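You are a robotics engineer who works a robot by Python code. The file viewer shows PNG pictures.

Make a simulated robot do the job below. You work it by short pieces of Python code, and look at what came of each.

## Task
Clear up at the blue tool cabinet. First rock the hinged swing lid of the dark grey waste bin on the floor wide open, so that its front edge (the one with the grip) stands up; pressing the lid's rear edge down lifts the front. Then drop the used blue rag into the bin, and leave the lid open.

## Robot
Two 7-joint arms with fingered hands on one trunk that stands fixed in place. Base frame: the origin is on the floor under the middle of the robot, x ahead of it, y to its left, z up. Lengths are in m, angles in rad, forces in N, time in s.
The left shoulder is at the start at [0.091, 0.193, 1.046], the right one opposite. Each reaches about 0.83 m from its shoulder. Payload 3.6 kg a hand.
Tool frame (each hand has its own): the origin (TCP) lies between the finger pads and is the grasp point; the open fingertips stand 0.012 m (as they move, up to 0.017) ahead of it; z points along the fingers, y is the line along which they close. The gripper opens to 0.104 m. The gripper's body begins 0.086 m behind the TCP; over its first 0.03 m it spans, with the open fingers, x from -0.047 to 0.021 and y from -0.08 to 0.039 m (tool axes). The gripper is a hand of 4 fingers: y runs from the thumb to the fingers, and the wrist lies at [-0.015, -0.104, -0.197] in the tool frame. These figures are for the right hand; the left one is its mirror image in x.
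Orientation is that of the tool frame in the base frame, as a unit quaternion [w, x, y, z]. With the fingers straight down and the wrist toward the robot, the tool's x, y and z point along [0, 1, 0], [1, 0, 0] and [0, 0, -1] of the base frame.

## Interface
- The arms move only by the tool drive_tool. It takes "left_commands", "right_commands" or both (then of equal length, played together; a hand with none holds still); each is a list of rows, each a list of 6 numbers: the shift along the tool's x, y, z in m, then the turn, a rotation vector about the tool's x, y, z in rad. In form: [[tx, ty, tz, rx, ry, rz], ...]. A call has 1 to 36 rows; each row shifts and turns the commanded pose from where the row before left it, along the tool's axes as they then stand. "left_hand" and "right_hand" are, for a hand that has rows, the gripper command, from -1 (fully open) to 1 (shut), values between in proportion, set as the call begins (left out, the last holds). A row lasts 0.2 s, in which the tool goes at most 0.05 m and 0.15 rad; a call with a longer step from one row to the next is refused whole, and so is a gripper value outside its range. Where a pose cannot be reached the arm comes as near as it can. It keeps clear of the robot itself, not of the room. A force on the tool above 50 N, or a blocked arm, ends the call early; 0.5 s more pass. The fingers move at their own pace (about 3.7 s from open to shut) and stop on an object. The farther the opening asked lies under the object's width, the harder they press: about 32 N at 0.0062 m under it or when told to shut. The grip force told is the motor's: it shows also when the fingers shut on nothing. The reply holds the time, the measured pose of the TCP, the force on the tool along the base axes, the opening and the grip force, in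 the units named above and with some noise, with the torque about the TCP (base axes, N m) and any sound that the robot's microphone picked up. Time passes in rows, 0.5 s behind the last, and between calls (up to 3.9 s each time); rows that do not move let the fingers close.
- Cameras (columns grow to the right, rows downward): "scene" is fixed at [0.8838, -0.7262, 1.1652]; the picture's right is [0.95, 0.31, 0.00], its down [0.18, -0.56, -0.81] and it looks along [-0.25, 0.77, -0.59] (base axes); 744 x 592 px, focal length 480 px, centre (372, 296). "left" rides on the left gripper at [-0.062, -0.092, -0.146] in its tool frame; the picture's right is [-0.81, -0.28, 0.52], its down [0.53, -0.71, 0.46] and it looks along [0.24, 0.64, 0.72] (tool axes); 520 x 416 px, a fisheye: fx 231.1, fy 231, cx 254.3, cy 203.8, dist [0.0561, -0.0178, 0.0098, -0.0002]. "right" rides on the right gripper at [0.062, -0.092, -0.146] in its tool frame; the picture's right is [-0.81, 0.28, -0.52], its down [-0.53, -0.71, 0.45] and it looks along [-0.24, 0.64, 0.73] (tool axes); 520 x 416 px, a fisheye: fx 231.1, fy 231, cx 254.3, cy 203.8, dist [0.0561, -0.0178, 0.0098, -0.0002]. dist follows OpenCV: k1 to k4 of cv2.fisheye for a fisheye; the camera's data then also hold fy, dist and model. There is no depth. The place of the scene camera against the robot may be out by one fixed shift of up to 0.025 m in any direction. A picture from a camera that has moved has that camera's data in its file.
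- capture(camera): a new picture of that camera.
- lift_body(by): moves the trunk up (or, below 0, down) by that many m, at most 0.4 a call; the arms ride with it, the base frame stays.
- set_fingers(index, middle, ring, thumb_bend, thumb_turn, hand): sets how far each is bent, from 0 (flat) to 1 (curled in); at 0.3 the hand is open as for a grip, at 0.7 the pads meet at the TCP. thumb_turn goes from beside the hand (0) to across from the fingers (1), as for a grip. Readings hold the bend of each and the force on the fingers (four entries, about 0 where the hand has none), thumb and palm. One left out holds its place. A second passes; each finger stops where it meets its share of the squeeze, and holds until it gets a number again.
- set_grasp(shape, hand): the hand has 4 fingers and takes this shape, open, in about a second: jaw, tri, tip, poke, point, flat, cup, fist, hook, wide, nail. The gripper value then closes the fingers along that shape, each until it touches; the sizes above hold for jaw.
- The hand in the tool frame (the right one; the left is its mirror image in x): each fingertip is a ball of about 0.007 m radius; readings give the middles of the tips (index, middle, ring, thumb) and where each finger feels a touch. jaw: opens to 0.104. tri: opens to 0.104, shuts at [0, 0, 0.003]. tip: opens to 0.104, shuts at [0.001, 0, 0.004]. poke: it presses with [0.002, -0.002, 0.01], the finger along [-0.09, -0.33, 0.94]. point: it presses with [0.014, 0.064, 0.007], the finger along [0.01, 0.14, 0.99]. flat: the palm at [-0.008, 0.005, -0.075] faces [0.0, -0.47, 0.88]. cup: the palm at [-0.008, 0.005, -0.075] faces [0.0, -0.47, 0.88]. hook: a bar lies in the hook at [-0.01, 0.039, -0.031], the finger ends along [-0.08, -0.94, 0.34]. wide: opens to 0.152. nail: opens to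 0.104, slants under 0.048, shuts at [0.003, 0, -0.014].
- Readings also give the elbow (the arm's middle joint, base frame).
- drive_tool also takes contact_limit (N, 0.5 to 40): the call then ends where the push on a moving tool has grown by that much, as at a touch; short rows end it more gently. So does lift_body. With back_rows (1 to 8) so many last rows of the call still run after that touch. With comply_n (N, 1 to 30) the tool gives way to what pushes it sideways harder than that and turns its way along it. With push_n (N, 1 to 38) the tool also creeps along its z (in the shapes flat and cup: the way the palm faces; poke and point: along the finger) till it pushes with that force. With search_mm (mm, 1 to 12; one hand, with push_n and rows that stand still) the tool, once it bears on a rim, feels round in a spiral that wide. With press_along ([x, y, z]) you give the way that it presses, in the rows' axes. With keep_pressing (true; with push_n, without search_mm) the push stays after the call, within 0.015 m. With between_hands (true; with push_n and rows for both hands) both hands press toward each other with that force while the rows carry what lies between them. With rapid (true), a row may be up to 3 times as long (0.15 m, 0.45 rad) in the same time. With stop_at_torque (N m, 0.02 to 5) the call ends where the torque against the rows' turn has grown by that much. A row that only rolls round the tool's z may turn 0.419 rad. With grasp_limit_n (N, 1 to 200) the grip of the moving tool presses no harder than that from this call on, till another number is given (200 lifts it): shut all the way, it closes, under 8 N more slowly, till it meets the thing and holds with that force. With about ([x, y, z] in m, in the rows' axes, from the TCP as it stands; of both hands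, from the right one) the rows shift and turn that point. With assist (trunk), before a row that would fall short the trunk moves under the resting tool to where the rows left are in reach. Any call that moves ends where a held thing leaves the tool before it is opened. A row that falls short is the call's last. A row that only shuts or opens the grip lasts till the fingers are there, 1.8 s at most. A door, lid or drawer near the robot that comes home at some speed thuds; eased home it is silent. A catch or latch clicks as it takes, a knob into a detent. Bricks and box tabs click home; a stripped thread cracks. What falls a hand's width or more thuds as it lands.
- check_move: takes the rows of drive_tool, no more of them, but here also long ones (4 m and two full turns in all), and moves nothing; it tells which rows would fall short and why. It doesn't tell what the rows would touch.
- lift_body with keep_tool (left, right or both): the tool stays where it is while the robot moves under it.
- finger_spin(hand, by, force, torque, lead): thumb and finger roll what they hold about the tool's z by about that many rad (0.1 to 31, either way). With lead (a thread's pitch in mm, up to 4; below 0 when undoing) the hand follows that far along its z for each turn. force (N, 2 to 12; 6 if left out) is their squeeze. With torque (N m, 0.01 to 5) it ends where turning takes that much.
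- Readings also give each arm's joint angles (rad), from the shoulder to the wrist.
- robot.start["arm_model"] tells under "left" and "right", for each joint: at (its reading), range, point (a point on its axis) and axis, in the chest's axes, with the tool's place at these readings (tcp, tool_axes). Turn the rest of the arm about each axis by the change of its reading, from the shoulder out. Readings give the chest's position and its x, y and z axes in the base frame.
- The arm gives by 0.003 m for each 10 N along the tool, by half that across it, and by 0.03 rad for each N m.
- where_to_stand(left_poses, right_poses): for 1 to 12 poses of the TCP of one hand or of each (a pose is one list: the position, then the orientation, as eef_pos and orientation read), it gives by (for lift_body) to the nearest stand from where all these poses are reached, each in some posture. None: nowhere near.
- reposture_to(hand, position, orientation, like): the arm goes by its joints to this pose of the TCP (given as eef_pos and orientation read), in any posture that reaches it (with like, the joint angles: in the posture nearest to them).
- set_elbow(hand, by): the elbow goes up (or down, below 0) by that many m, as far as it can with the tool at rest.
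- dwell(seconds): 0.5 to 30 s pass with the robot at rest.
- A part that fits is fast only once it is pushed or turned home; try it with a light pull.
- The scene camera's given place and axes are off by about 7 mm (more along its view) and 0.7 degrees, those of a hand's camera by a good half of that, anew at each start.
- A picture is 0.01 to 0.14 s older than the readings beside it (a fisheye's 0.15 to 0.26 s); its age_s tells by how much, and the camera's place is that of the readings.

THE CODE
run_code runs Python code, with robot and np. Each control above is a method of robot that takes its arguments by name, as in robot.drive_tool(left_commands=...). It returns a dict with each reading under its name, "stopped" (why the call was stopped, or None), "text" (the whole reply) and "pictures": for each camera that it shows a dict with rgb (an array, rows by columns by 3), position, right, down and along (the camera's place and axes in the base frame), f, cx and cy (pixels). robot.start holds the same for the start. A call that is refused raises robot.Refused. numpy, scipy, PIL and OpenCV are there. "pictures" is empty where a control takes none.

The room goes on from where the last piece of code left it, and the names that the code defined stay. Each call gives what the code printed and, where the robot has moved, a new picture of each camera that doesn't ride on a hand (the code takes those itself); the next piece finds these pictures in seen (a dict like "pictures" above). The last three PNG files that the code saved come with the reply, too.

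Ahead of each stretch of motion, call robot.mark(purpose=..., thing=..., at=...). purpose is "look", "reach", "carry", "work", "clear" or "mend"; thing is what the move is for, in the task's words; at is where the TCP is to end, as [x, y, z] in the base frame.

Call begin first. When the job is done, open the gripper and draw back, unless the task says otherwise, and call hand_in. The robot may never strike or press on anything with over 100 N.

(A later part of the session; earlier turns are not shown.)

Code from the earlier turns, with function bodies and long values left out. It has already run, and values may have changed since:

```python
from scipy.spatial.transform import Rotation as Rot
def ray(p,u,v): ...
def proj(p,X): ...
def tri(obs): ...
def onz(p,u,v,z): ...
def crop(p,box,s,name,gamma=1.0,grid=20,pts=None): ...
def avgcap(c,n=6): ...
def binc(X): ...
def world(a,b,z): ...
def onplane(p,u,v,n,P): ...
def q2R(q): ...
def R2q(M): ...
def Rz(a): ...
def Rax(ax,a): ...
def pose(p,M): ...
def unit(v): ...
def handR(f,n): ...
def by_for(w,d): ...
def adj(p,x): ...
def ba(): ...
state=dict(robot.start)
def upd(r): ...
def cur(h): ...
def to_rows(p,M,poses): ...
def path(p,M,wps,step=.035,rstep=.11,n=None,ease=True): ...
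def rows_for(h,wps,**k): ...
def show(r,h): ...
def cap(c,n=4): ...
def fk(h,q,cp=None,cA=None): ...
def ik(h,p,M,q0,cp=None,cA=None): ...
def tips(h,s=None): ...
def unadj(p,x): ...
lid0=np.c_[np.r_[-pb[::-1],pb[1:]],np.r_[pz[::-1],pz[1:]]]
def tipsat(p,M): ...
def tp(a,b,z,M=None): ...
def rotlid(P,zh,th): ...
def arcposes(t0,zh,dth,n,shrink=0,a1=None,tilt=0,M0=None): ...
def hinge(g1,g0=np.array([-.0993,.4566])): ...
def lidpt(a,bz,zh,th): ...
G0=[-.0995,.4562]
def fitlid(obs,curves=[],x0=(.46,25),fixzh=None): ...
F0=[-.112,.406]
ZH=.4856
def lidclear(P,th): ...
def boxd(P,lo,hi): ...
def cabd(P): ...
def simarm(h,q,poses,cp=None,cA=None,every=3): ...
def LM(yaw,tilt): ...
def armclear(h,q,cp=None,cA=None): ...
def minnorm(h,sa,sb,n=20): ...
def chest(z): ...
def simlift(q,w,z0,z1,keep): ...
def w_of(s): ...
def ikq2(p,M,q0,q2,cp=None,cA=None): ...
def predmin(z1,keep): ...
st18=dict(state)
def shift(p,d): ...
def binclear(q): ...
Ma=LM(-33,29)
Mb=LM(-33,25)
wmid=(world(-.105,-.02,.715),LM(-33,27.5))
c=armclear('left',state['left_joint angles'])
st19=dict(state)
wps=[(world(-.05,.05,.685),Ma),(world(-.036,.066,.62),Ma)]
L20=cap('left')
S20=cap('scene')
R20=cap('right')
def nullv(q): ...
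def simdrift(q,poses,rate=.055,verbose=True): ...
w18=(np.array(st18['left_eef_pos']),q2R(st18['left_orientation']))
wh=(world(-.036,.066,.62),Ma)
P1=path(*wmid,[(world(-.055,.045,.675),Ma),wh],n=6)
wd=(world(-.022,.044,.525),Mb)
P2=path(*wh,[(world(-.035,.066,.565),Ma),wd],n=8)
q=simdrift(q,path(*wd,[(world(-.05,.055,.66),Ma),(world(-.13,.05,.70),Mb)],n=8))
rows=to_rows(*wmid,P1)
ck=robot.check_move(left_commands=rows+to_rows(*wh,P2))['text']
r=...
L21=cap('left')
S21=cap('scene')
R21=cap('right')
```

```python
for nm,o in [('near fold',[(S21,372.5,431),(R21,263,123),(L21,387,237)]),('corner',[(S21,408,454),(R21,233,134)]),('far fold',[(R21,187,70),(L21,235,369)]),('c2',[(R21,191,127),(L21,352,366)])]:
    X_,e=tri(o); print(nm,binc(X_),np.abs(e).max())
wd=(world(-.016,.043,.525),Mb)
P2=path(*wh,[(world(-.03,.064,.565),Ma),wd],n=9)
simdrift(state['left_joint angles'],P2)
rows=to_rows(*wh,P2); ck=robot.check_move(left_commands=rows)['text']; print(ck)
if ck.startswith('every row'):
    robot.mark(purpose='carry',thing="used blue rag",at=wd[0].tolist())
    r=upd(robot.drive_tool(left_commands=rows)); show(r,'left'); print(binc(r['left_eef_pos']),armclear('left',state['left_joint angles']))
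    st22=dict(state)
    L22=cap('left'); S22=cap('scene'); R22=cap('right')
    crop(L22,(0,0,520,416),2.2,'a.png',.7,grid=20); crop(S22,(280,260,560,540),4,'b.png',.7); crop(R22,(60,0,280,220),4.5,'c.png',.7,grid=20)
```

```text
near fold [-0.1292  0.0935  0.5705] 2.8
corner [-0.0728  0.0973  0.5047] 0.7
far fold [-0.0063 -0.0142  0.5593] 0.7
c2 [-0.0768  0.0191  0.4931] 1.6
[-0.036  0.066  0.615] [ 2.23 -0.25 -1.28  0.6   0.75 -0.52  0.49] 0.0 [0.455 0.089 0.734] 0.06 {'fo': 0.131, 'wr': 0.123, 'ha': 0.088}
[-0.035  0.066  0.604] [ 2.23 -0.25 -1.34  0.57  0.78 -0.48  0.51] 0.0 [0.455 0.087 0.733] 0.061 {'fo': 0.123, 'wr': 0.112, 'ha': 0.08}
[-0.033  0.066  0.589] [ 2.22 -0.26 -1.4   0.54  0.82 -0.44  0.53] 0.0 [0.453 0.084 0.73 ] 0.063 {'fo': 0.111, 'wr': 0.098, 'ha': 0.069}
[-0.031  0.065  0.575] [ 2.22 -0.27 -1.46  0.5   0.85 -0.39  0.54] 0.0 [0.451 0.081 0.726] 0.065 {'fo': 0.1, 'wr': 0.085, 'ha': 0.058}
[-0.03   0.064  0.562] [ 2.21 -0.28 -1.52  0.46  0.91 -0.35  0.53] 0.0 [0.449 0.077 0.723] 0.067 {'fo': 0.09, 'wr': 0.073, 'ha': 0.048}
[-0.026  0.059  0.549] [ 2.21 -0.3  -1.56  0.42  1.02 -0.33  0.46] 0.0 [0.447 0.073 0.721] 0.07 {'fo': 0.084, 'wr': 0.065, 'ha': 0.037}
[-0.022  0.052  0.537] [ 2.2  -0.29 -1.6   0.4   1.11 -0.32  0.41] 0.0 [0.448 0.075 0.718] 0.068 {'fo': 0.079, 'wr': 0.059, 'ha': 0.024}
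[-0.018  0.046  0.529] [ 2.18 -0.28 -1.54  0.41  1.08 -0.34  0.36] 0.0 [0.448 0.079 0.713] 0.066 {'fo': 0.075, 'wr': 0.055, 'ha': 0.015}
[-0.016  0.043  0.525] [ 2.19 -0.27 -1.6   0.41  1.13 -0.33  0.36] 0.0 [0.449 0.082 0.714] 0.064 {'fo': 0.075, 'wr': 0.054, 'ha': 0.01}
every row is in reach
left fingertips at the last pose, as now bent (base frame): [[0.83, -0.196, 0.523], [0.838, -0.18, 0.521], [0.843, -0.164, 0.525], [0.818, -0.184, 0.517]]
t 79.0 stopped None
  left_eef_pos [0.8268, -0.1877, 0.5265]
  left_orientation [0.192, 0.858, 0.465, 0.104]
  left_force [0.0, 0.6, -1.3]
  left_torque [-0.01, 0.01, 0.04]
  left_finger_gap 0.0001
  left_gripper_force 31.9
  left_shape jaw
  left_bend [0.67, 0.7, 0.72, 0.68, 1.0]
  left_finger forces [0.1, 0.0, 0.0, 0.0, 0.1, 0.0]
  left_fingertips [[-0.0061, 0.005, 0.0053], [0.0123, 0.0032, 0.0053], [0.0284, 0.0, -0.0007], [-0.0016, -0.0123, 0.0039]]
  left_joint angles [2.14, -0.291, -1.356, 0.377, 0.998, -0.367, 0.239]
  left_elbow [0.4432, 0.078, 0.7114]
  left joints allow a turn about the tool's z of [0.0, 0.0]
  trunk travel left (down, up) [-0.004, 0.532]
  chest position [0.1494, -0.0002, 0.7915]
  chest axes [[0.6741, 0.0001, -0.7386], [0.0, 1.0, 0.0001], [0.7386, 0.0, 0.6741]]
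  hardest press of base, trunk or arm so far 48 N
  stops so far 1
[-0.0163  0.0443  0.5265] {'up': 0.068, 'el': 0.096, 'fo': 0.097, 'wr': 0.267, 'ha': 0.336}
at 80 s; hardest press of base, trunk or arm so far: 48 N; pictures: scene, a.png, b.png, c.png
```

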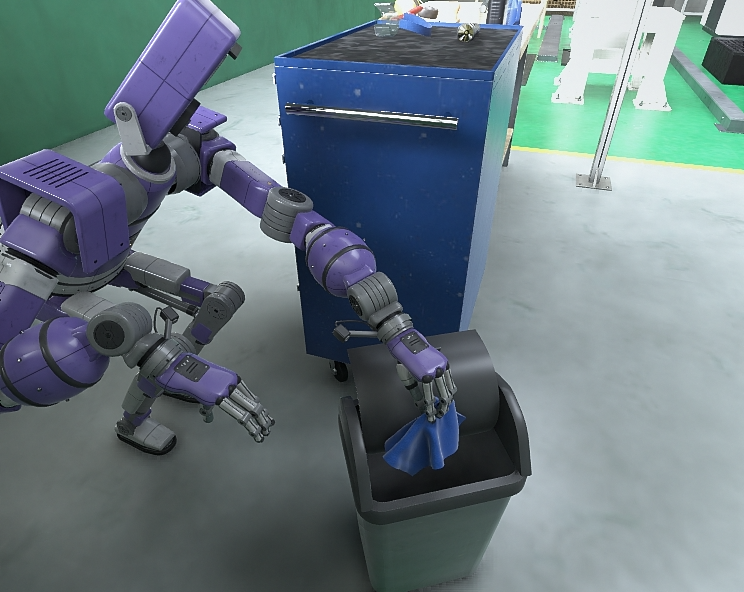

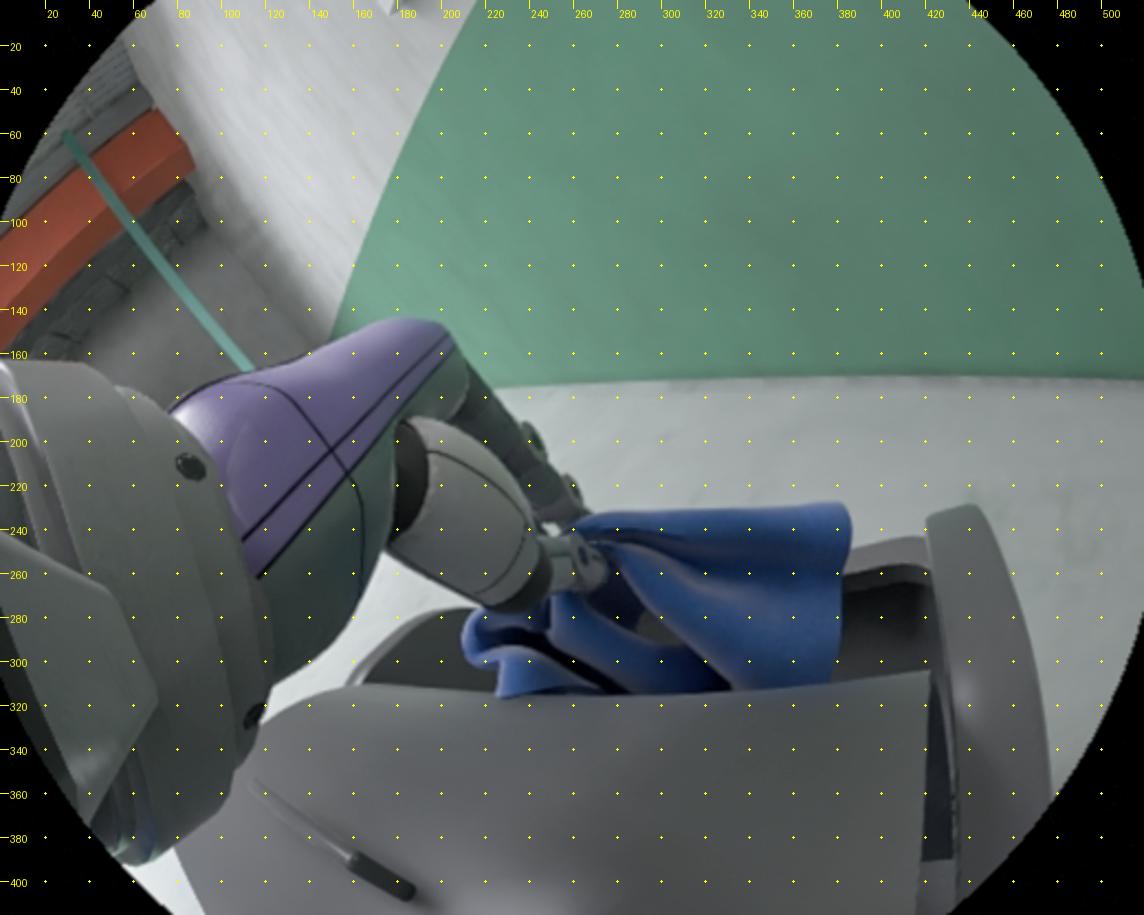

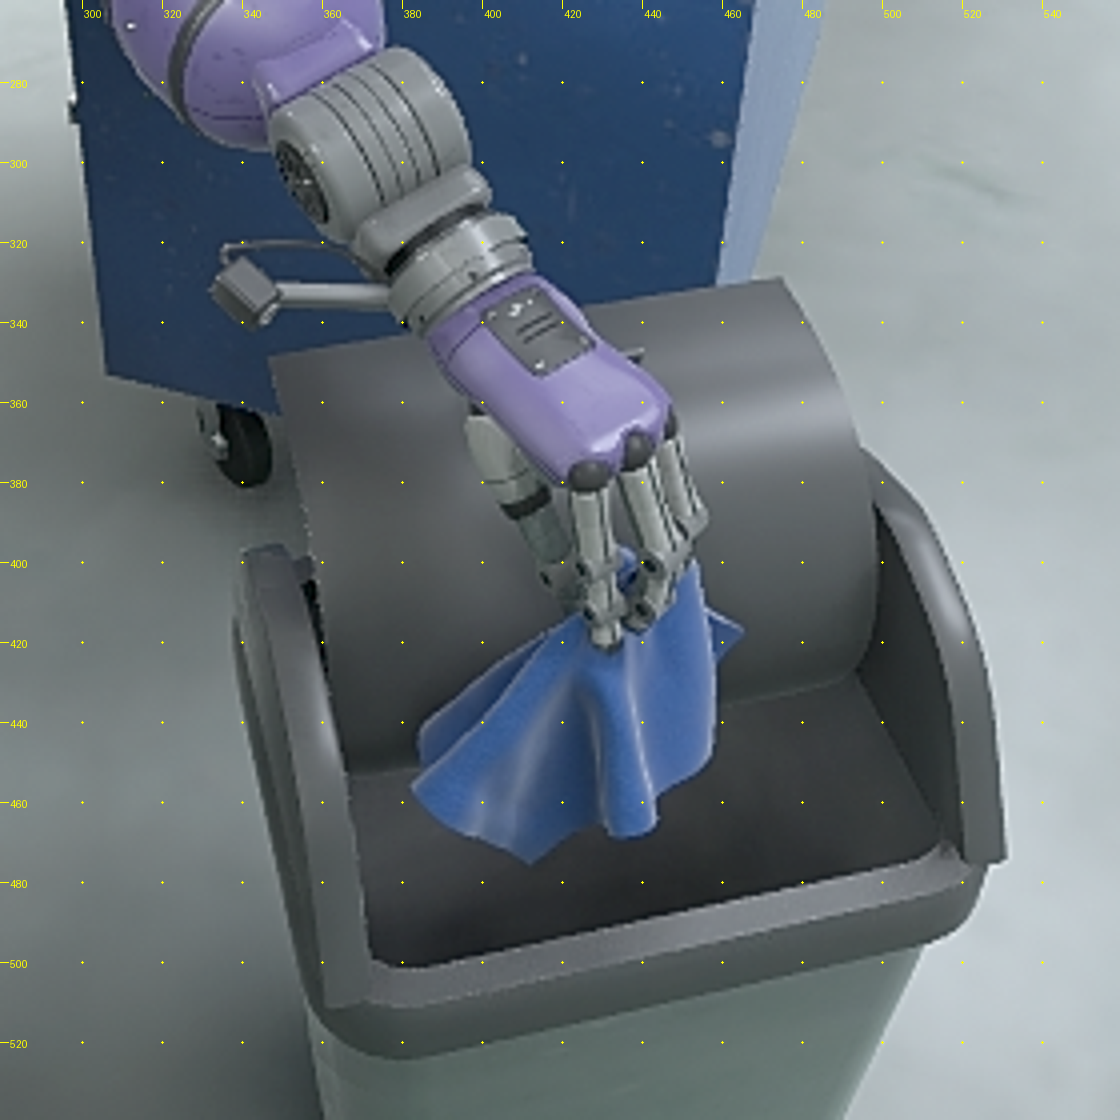

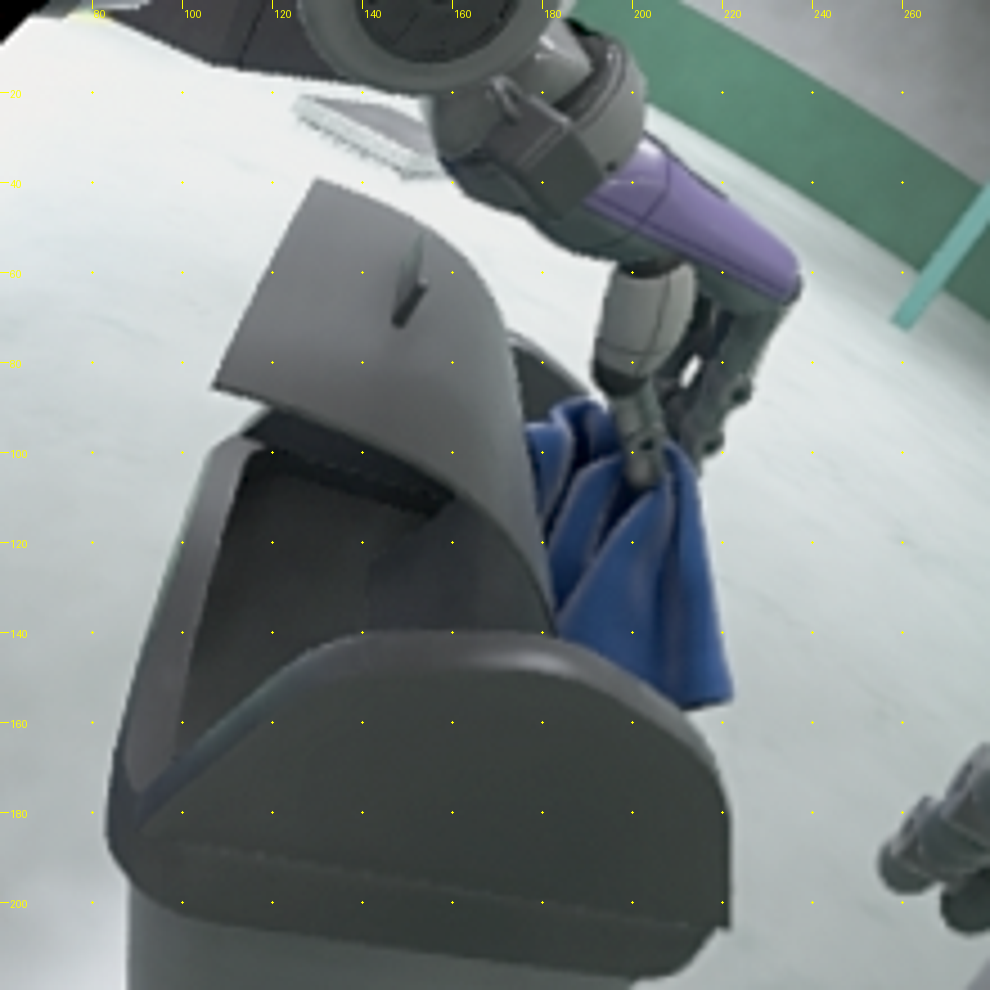

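```python
robot.mark(purpose='clear',thing="used blue rag",at=wd[0].tolist())
r=upd(robot.drive_tool(left_commands=[[0]*6],left_hand=.12)); show(r,'left')
st23=dict(state)
L23=cap('left'); S23=cap('scene'); R23=cap('right')
crop(L23,(0,0,520,416),2.2,'a.png',.7,grid=20); crop(S23,(280,260,560,592),3.5,'b.png',.7); crop(R23,(60,0,280,300),4,'c.png',.7,grid=20)
```

```text
t 80.7 stopped None
  left_eef_pos [0.827, -0.1876, 0.5265]
  left_orientation [0.193, 0.858, 0.465, 0.103]
  left_force [-0.3, 0.0, -1.5]
  left_mean force [-0.05, -0.1, -0.11]
  left_torque [-0.01, -0.01, 0.05]
  left_finger_gap 0.0465
  left_gripper_force 0.0
  left_shape jaw
  left_bend [0.52, 0.52, 0.53, 0.53, 1.0]
  left_finger forces [0.0, 0.1, 0.0, 0.0, 0.0, 0.0]
  left_fingertips [[-0.0058, 0.0305, 0.0034], [0.0106, 0.0297, 0.004], [0.0275, 0.0301, 0.0001], [0.0006, -0.0313, 0.0026]]
  left_joint angles [2.14, -0.291, -1.356, 0.375, 0.997, -0.367, 0.241]
  left_elbow [0.4432, 0.078, 0.7114]
  left joints allow a turn about the tool's z of [0.0, 0.0]
  trunk travel left (down, up) [-0.004, 0.532]
  chest position [0.1495, -0.0002, 0.7915]
  chest axes [[0.6741, 0.0, -0.7387], [0.0, 1.0, 0.0], [0.7387, 0.0, 0.6741]]
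  hardest press of base, trunk or arm so far 48 N
  stops so far 1
at 81 s; hardest press of base, trunk or arm so far: 48 N; pictures: scene, a.png, b.png, c.png
```

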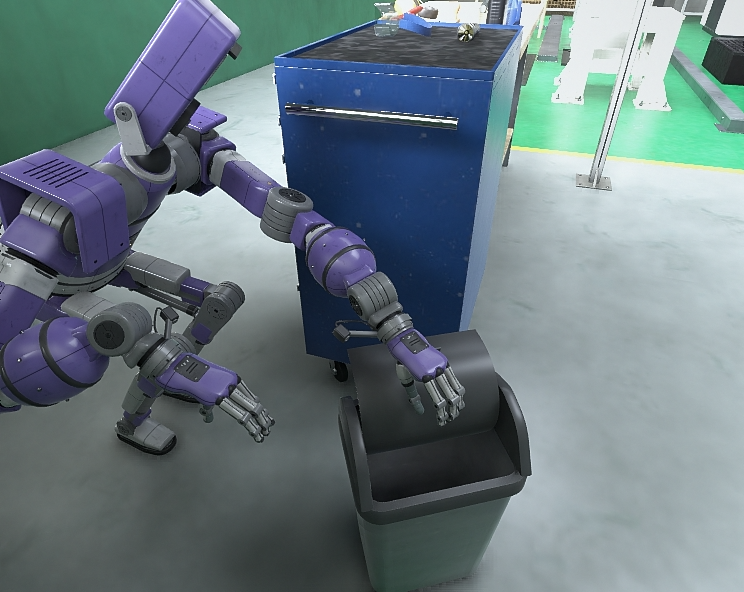

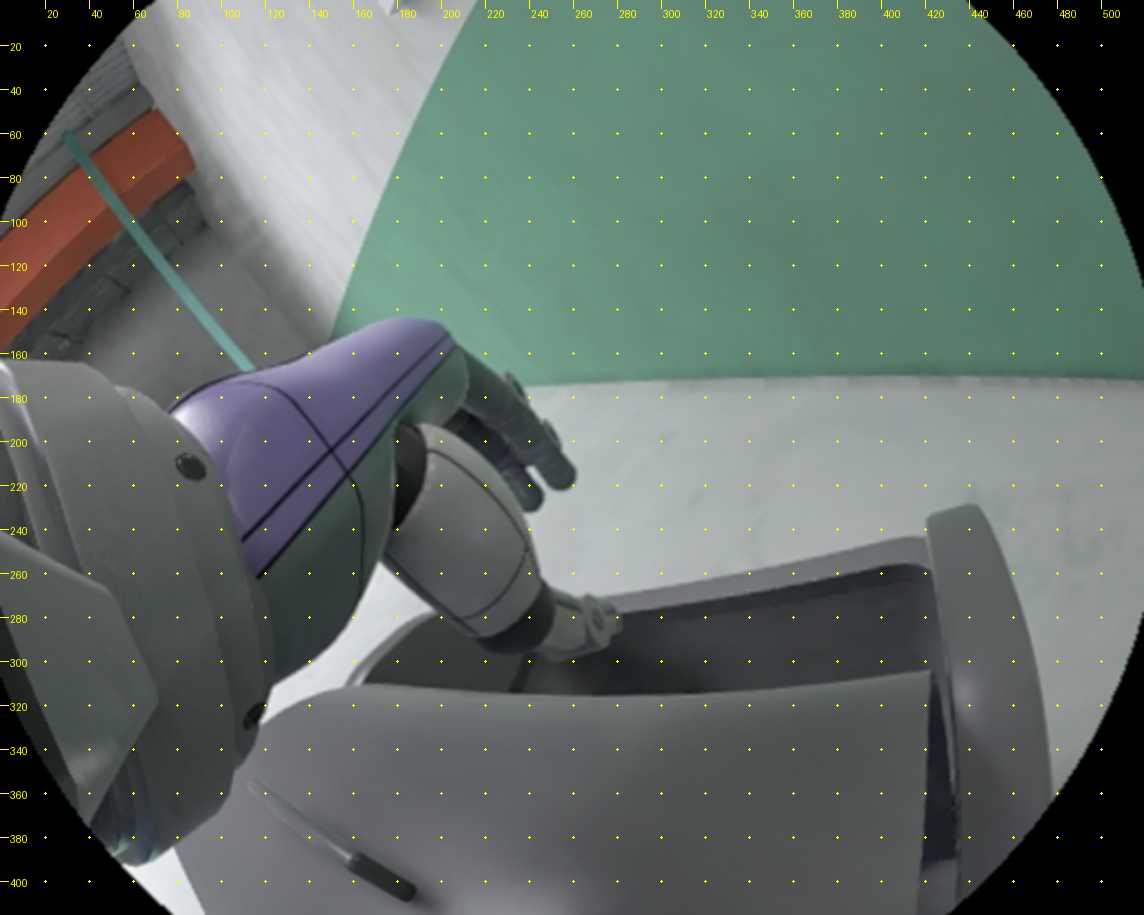

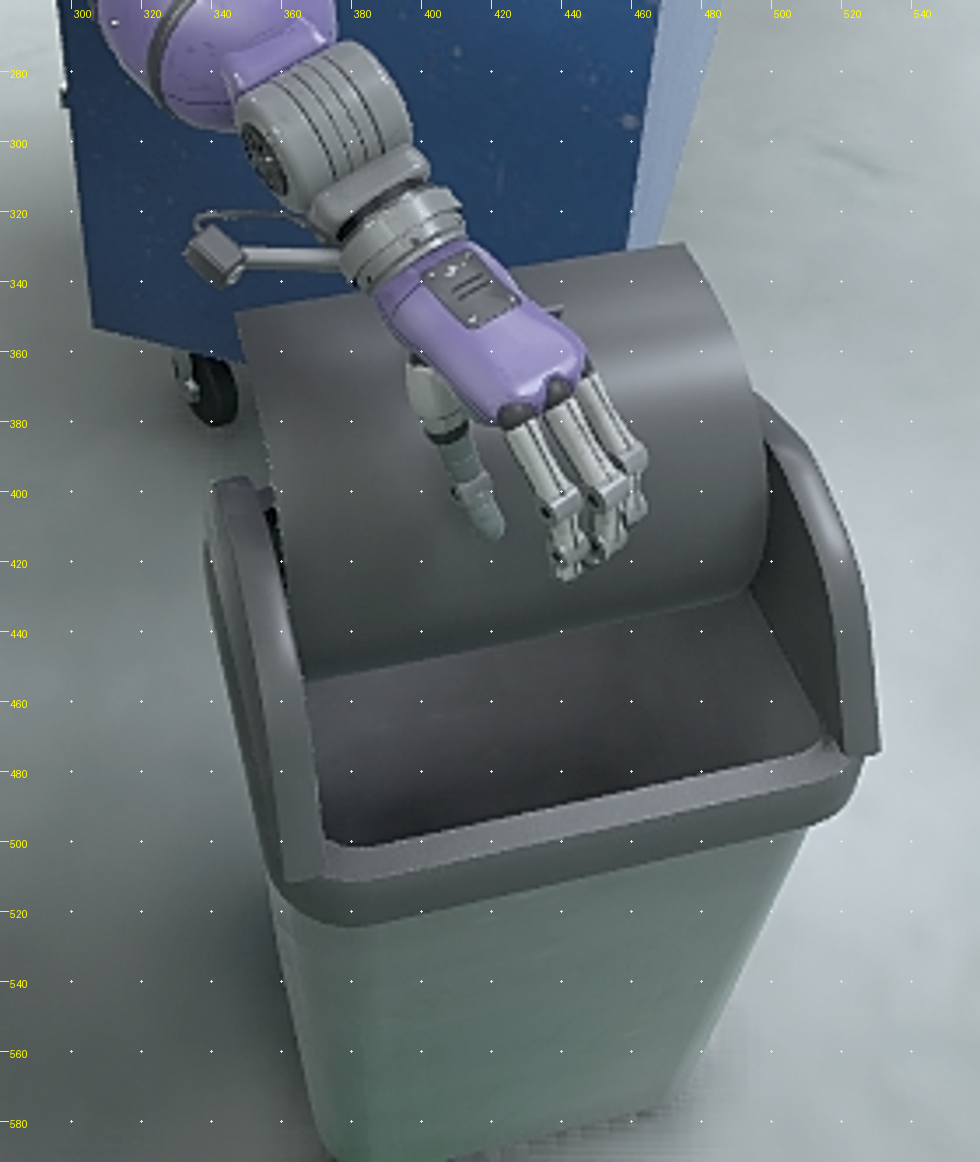

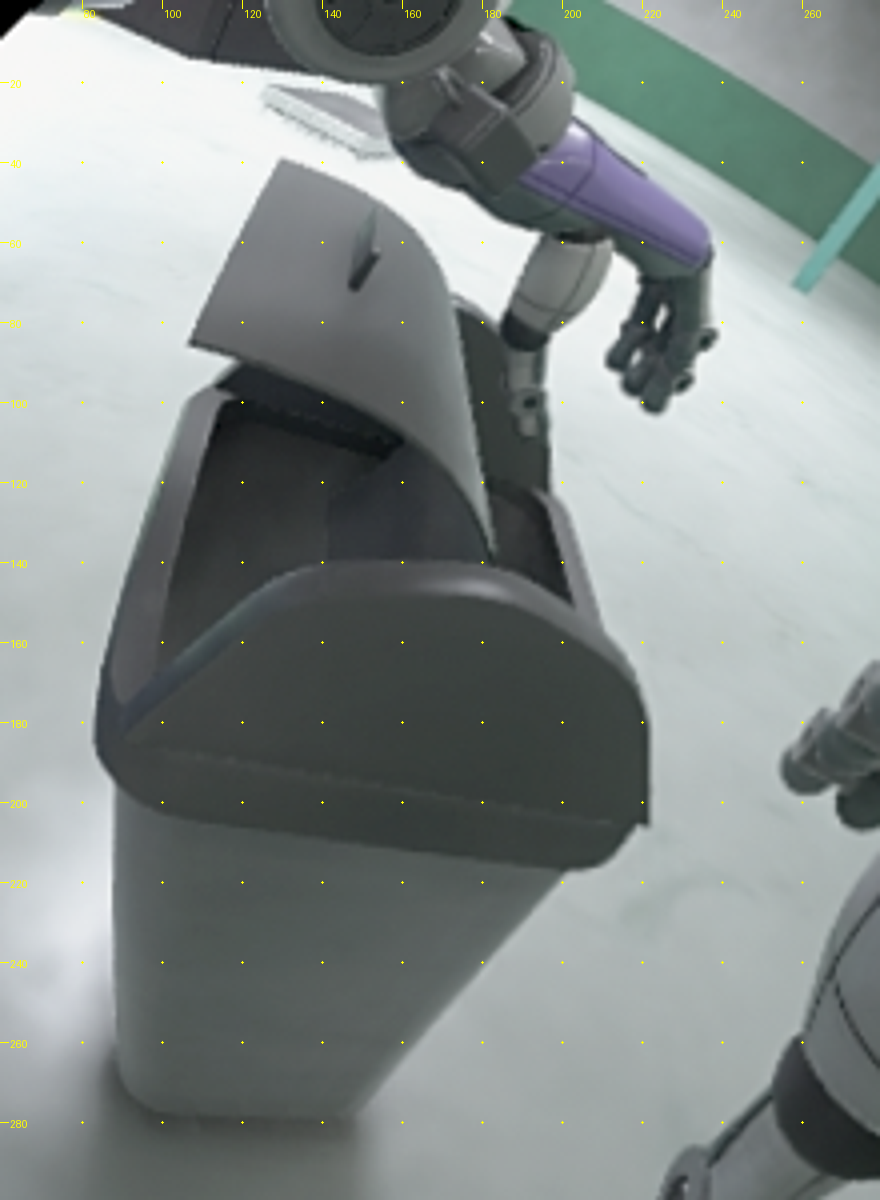

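```python
def binclear2(q):
    p,M,J=fk('left',q); wr=J[5]
    sph={'fo':[(J[4]+(wr-J[4])*f,rr) for f,rr in ((0,.085),(.2,.085),(.4,.085),(.7,.075))],'wr':[(wr,.07)],'ha':[(p+M@[.015,-.055,-.135],.04),(p+M@[-.062,-.092,-.146],.025),(p+M@[0,-.05,-.06],.022),(p+M@[0,-.06,0],.012),(p+M@[.01,.06,0],.025)]}
    Lr=rotlid(np.vstack([lid0,[G0]]),ZH,60); P=np.array([world(a,*b) for a in np.linspace(-.13,.13,27) for b in Lr[::-2]]+[world(a,b[0],b[1]+.01) for a in (-.135,-.15) for b in lid0[::2]])
    return {k:round(float(min(np.linalg.norm(P-c,axis=1).min()-rr for c,rr in v)),3) for k,v in sph.items()}
wu=(world(-.035,.068,.63),LM(-33,27))
P3=path(*wd,[wu],n=5)
qa=simdrift(state['left_joint angles'],P3,rate=.08)
print(robot.check_move(left_commands=to_rows(*wd,P3))['text'])
we=(np.array([.60,-.135,.72]),LM(-33,27))
qe=ikq2(*we,np.array(st18['left_joint angles']),-.33); print(qe)
for f in np.linspace(0,1,9):
    q=qa+(qe-qa)*f; p,M,J=fk('left',q); print(np.round(p,3),np.round(J[3],3),min(armclear('left',q).values()),binclear2(q))
```

```text
[-0.018  0.046  0.537] [ 2.17 -0.26 -1.45  0.45  0.99 -0.38  0.36] 0.0 [0.45  0.084 0.713] 0.063 {'fo': 0.081, 'wr': 0.063, 'ha': 0.019}
[-0.022  0.051  0.561] [ 2.23 -0.25 -1.53  0.49  1.02 -0.41  0.45] 0.0 [0.454 0.087 0.728] 0.061 {'fo': 0.1, 'wr': 0.082, 'ha': 0.039}
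[-0.029  0.06   0.594] [ 2.31 -0.26 -1.59  0.52  1.08 -0.43  0.5 ] 0.0 [0.456 0.085 0.749] 0.062 {'fo': 0.127, 'wr': 0.112, 'ha': 0.069}
[-0.033  0.065  0.618] [ 2.32 -0.27 -1.5   0.51  1.04 -0.48  0.46] 0.0 [0.455 0.081 0.756] 0.063 {'fo': 0.144, 'wr': 0.133, 'ha': 0.091}
[-0.035  0.068  0.63 ] [ 2.37 -0.28 -1.57  0.5   1.12 -0.47  0.47] 0.0 [0.454 0.078 0.766] 0.06 {'fo': 0.155, 'wr': 0.143, 'ha': 0.102}
every row is in reach
left fingertips at the last pose, as now bent (base frame): [[0.844, -0.239, 0.64], [0.854, -0.225, 0.64], [0.861, -0.211, 0.644], [0.802, -0.204, 0.613]]
[ 1.6038 -0.33   -0.5372  2.0165  0.0449 -1.7131  0.1611]
[ 0.823 -0.218  0.63 ] [0.454 0.078 0.766] 0.06 {'fo': 0.145, 'wr': 0.133, 'ha': 0.076}
[ 0.754 -0.265  0.59 ] [0.452 0.076 0.742] 0.068 {'fo': 0.123, 'wr': 0.114, 'ha': 0.048}
[ 0.692 -0.299  0.58 ] [0.448 0.075 0.719] 0.069 {'fo': 0.126, 'wr': 0.127, 'ha': 0.063}
[ 0.643 -0.316  0.593] [0.442 0.074 0.695] 0.069 {'fo': 0.136, 'wr': 0.158, 'ha': 0.106}
[ 0.611 -0.317  0.621] [0.434 0.074 0.672] 0.07 {'fo': 0.152, 'wr': 0.194, 'ha': 0.142}
[ 0.595 -0.299  0.655] [0.424 0.074 0.65 ] 0.072 {'fo': 0.166, 'wr': 0.227, 'ha': 0.155}
[ 0.593 -0.262  0.688] [0.413 0.075 0.628] 0.073 {'fo': 0.178, 'wr': 0.256, 'ha': 0.156}
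[ 0.597 -0.206  0.712] [0.399 0.076 0.607] 0.075 {'fo': 0.19, 'wr': 0.277, 'ha': 0.157}
[ 0.6   -0.135  0.72 ] [0.384 0.077 0.586] 0.078 {'fo': 0.205, 'wr': 0.299, 'ha': 0.162}
at 81 s; hardest press of base, trunk or arm so far: 48 N; pictures: scene
```

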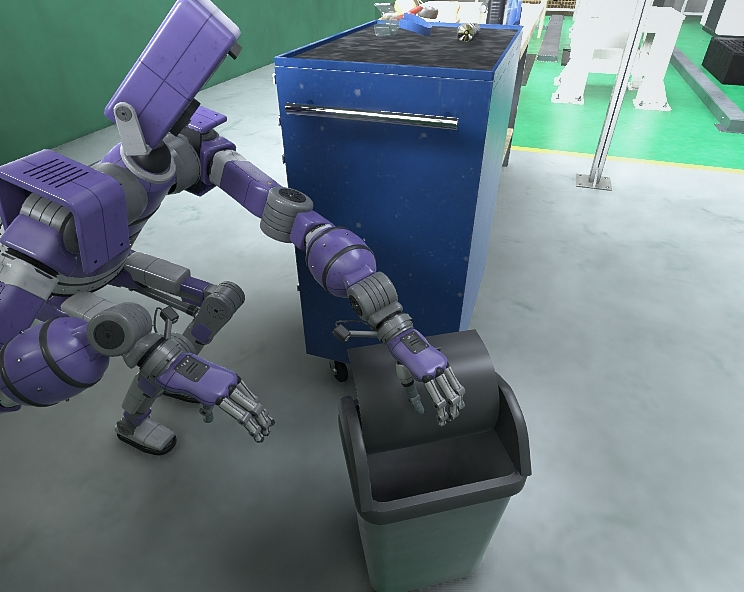

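```python
for pe,yaw,tilt in [([.72,-.29,.71],-50,40),([.74,-.28,.72],-45,48),([.70,-.33,.72],-60,48),([.76,-.27,.73],-42,52),([.79,-.25,.74],-38,55),([.72,-.32,.72],-52,52)]:
    we=(np.array(pe),LM(yaw,tilt))
    P3=path(*wd,[(world(-.035,.068,.62),LM(-34,33)),we],step=.035,rstep=.11)
    q=np.array(state['left_joint angles']); mc=1
    for w in P3:
        q=simdrift(q,[w],rate=.09,verbose=False); mc=min(mc,min(armclear('left',q).values()))
    print(pe,yaw,tilt,len(P3),np.round(q,2),np.round(fk('left',q)[2][3],3),mc,binclear2(q),robot.check_move(left_commands=to_rows(*wd,P3))['text'].split('\n')[0][:160])
```

```text
[0.72, -0.29, 0.71] -50 40 10 [ 2.42 -0.08 -1.54  1.13  0.67 -0.43  0.95] [0.471 0.138 0.784] 0.012 {'fo': 0.185, 'wr': 0.178, 'ha': 0.146} every row is in reach
[0.74, -0.28, 0.72] -45 48 9 [ 2.39 -0.06 -1.56  1.17  0.2  -0.45  1.38] [0.473 0.145 0.773] 0.017 {'fo': 0.169, 'wr': 0.16, 'ha': 0.149} every row is in reach
[0.7, -0.33, 0.72] -60 48 11 [ 2.36 -0.14 -1.51  1.04  0.68 -0.18  0.83] [0.468 0.12  0.767] 0.036 {'fo': 0.163, 'wr': 0.156, 'ha': 0.17} every row is in reach
[0.76, -0.27, 0.73] -42 52 9 [ 2.34 -0.06 -1.5   1.13  0.04 -0.46  1.44] [0.472 0.144 0.759] 0.026 {'fo': 0.161, 'wr': 0.153, 'ha': 0.158} every row is in reach
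[0.79, -0.25, 0.74] -38 55 9 [ 2.32 -0.06 -1.46  1.06 -0.09 -0.45  1.5 ] [0.472 0.143 0.754] 0.026 {'fo': 0.157, 'wr': 0.149, 'ha': 0.166} every row is in reach
[0.72, -0.32, 0.72] -52 52 10 [ 2.3  -0.14 -1.47  1.08  0.08 -0.31  1.34] [0.467 0.121 0.748] 0.038 {'fo': 0.149, 'wr': 0.144, 'ha': 0.164} every row is in reach
at 81 s; hardest press of base, trunk or arm so far: 48 N; pictures: scene
```

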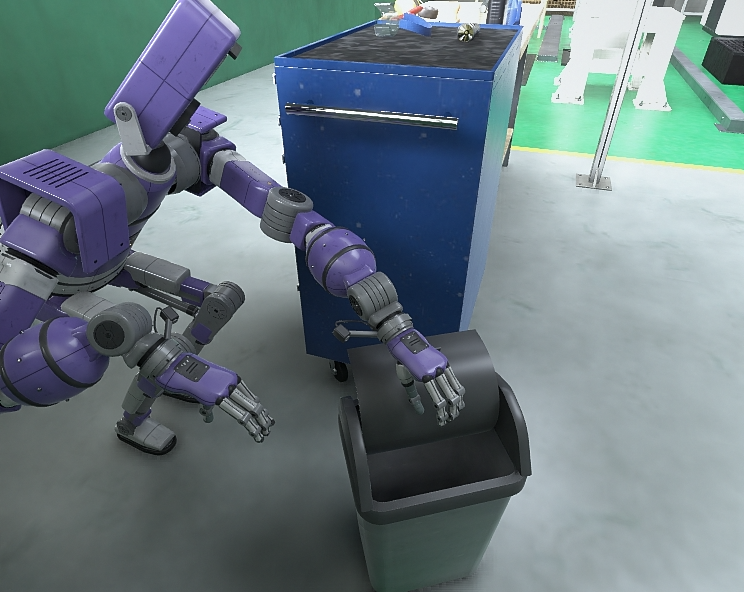

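```python
we=(np.array([.735,-.335,.72]),LM(-54,50))
P3=path(*wd,[(world(-.033,.075,.62),LM(-35,33)),we],step=.035,rstep=.11)
q=np.array(state['left_joint angles']); mc=1
for w in P3:
    q=simdrift(q,[w],rate=.09); mc=min(mc,min(armclear('left',q).values()))
rows=to_rows(*wd,P3); ck=robot.check_move(left_commands=rows)['text']; print(mc,ck)
if ck.startswith('every row') and mc>.042:
    robot.mark(purpose='clear',thing="dark grey waste bin",at=we[0].tolist())
    r=upd(robot.drive_tool(left_commands=rows,left_hand=-1)); show(r,'left'); print(armclear('left',state['left_joint angles']))
    L24=cap('left'); S24=cap('scene'); R24=cap('right')
    crop(L24,(0,0,520,416),2.2,'a.png',.55,grid=0); crop(S24,(260,0,560,592),2.2,'b.png',.8,grid=0,pts=[lidpt(.128,F0,ZH,t) for t in (50,60,70)]); crop(R24,(0,0,520,416),2.2,'c.png',.7,grid=0)
```

```text
[-0.017  0.046  0.538] [ 2.17 -0.25 -1.46  0.46  0.99 -0.37  0.38] 0.0 [0.451 0.087 0.713] 0.061 {'fo': 0.081, 'wr': 0.062, 'ha': 0.02}
[-0.02   0.053  0.563] [ 2.23 -0.23 -1.55  0.52  0.98 -0.36  0.49] 0.0 [0.456 0.093 0.726] 0.057 {'fo': 0.097, 'wr': 0.079, 'ha': 0.041}
[-0.026  0.064  0.595] [ 2.29 -0.23 -1.62  0.56  0.98 -0.34  0.6 ] 0.0 [0.458 0.094 0.743] 0.057 {'fo': 0.117, 'wr': 0.1, 'ha': 0.071}
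[-0.034  0.076  0.622] [ 2.29 -0.25 -1.52  0.55  0.92 -0.35  0.56] 0.0 [0.457 0.087 0.747] 0.06 {'fo': 0.13, 'wr': 0.116, 'ha': 0.1}
[-0.047  0.088  0.646] [ 2.34 -0.25 -1.6   0.56  1.07 -0.26  0.51] 0.0 [0.457 0.086 0.759] 0.06 {'fo': 0.142, 'wr': 0.128, 'ha': 0.125}
[-0.069  0.098  0.669] [ 2.33 -0.24 -1.49  0.62  1.01 -0.25  0.46] 0.0 [0.458 0.09  0.757] 0.059 {'fo': 0.149, 'wr': 0.138, 'ha': 0.145}
[-0.097  0.106  0.689] [ 2.34 -0.23 -1.5   0.7   0.91 -0.21  0.59] 0.0 [0.46  0.094 0.761] 0.055 {'fo': 0.156, 'wr': 0.146, 'ha': 0.158}
[-0.131  0.114  0.706] [ 2.33 -0.22 -1.45  0.79  0.74 -0.2   0.7 ] 0.0 [0.46  0.095 0.758] 0.055 {'fo': 0.159, 'wr': 0.151, 'ha': 0.168}
[-0.158  0.119  0.716] [ 2.31 -0.23 -1.43  0.84  0.61 -0.19  0.79] 0.0 [0.459 0.093 0.754] 0.057 {'fo': 0.159, 'wr': 0.154, 'ha': 0.175}
[-0.172  0.122  0.72 ] [ 2.31 -0.24 -1.43  0.86  0.52 -0.18  0.88] 0.0 [0.459 0.091 0.753] 0.058 {'fo': 0.16, 'wr': 0.155, 'ha': 0.179}
0.055 every row is in reach
left fingertips at the last pose, as now bent (base frame): [[0.743, -0.357, 0.741], [0.757, -0.347, 0.741], [0.768, -0.335, 0.743], [0.725, -0.321, 0.695]]
t 83.6 stopped None
  left_eef_pos [0.7346, -0.3363, 0.7207]
  left_orientation [0.403, 0.862, 0.278, 0.13]
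  left_force [-0.6, 0.2, 0.6]
  left_torque [-0.02, 0.0, -0.01]
  left_finger_gap 0.0976
  left_gripper_force 0.1
  left_shape jaw
  left_bend [0.3, 0.3, 0.3, 0.35, 0.97]
  left_finger forces [0.0, 0.0, 0.1, 0.0, 0.0, 0.0]
  left_fingertips [[-0.0057, 0.0586, 0.0035], [0.0111, 0.0598, 0.0036], [0.0265, 0.0597, 0.0001], [-0.0005, -0.0587, 0.0006]]
  left_joint angles [2.29, -0.244, -1.382, 0.848, 0.602, -0.188, 0.742]
  left_elbow [0.4565, 0.0913, 0.7495]
  left joints allow a turn about the tool's z of [0.349, -0.524]
  trunk travel left (down, up) [-0.004, 0.532]
  chest position [0.1494, -0.0002, 0.7912]
  chest axes [[0.6742, 0.0, -0.7385], [0.0, 1.0, 0.0], [0.7385, 0.0, 0.6742]]
  hardest press of base, trunk or arm so far 48 N
  stops so far 1
{'up': 0.059, 'el': 0.07, 'fo': 0.088, 'wr': 0.288, 'ha': 0.381}
at 86 s; hardest press of base, trunk or arm so far: 48 N; pictures: scene, a.png, b.png, c.png
```

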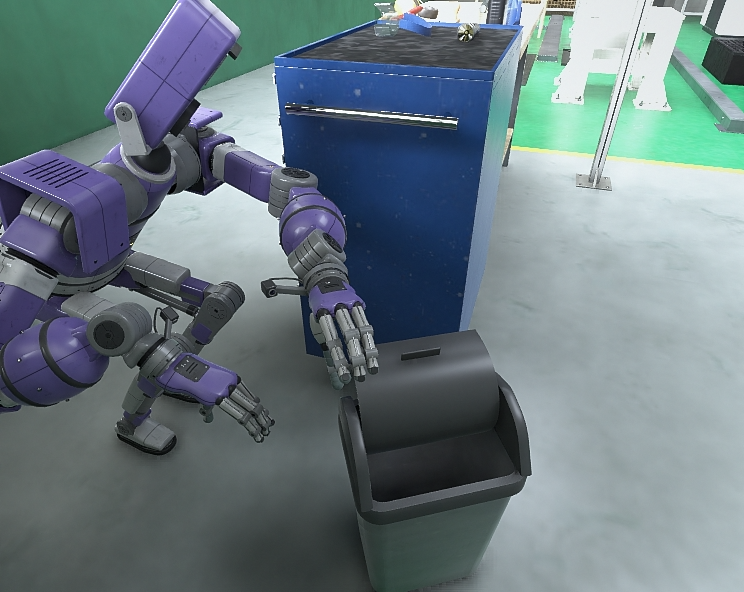

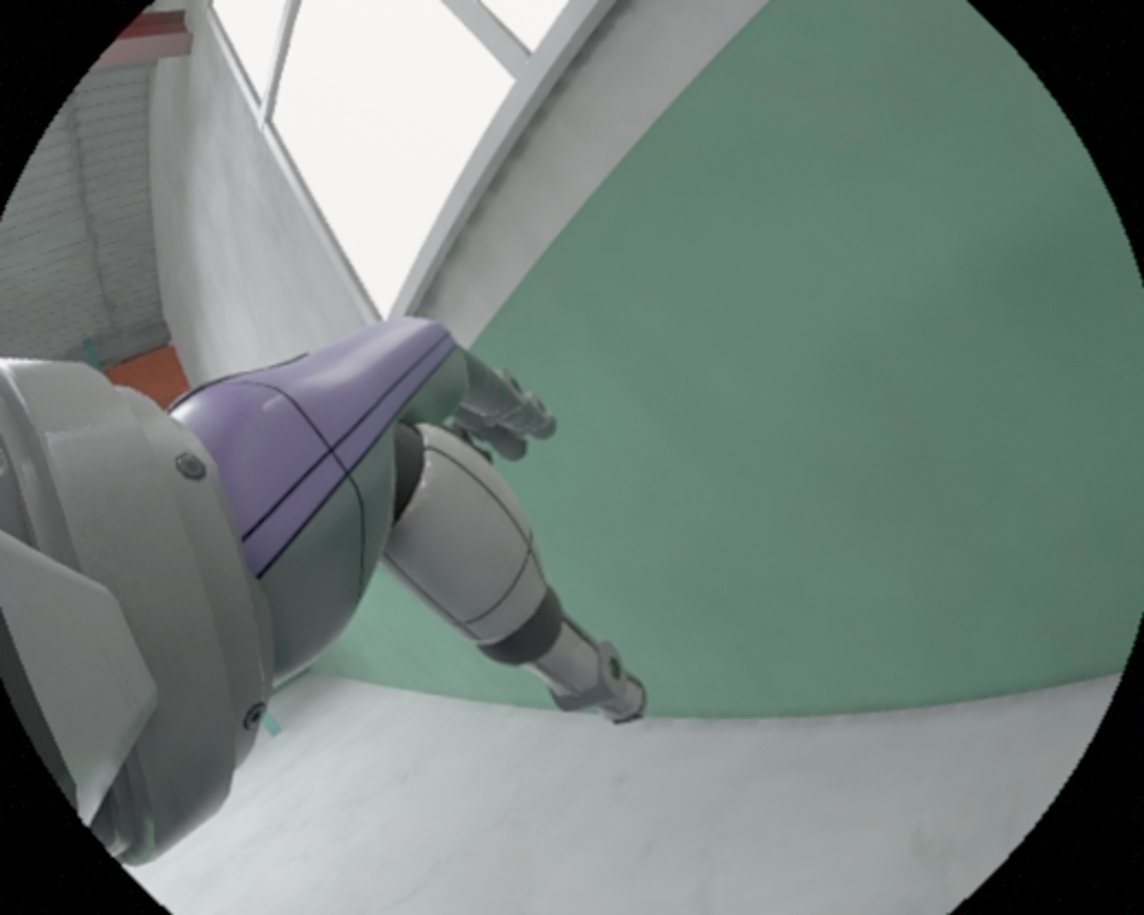

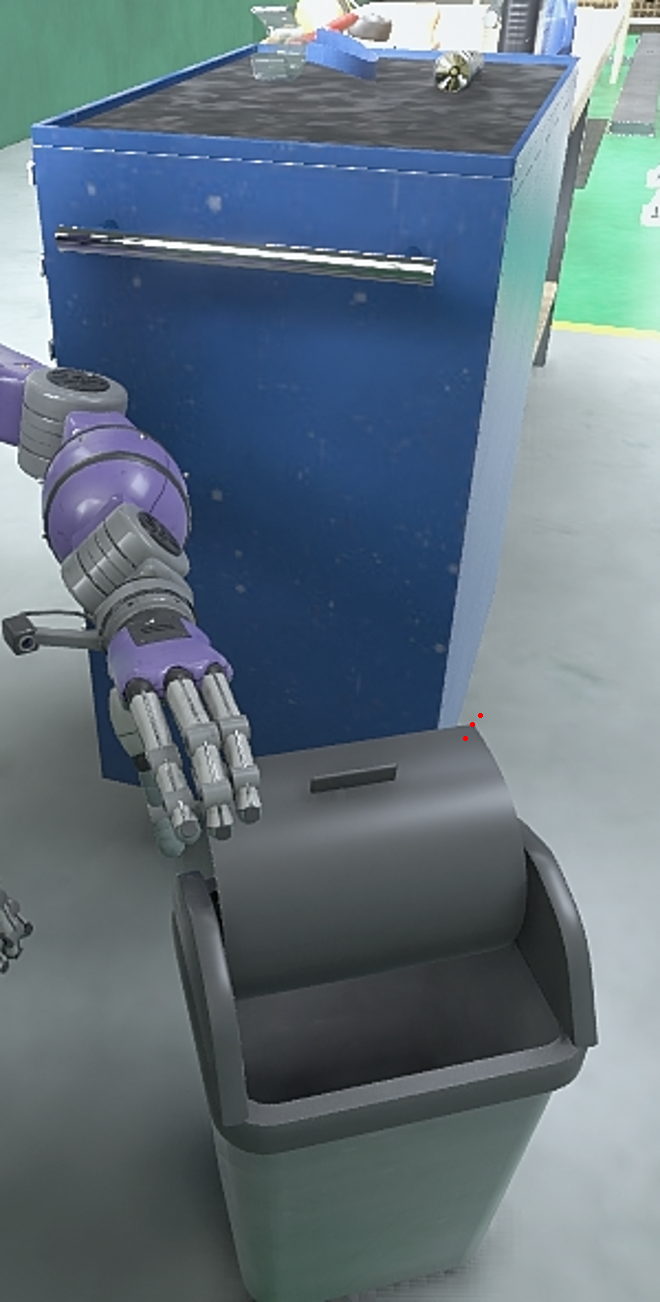

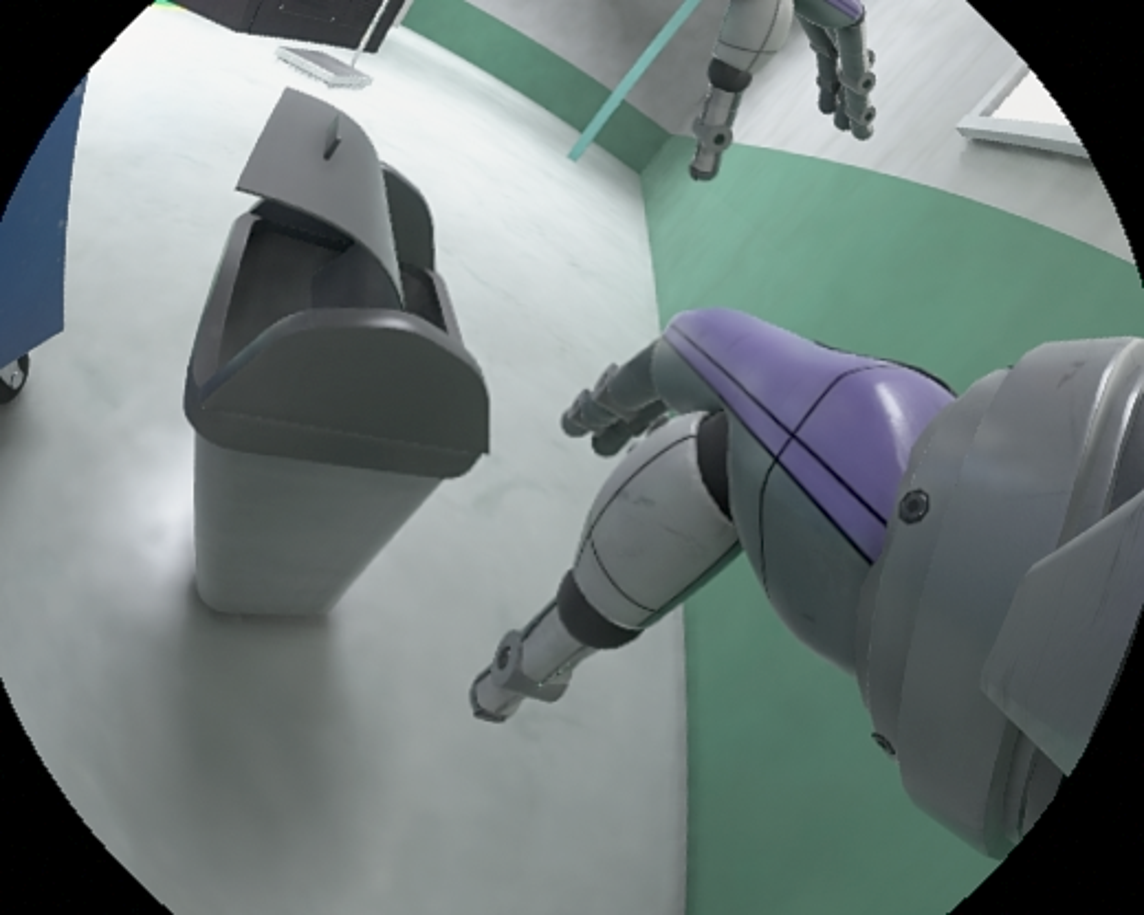

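Request:
hand_in()

```text
Handed in.
```

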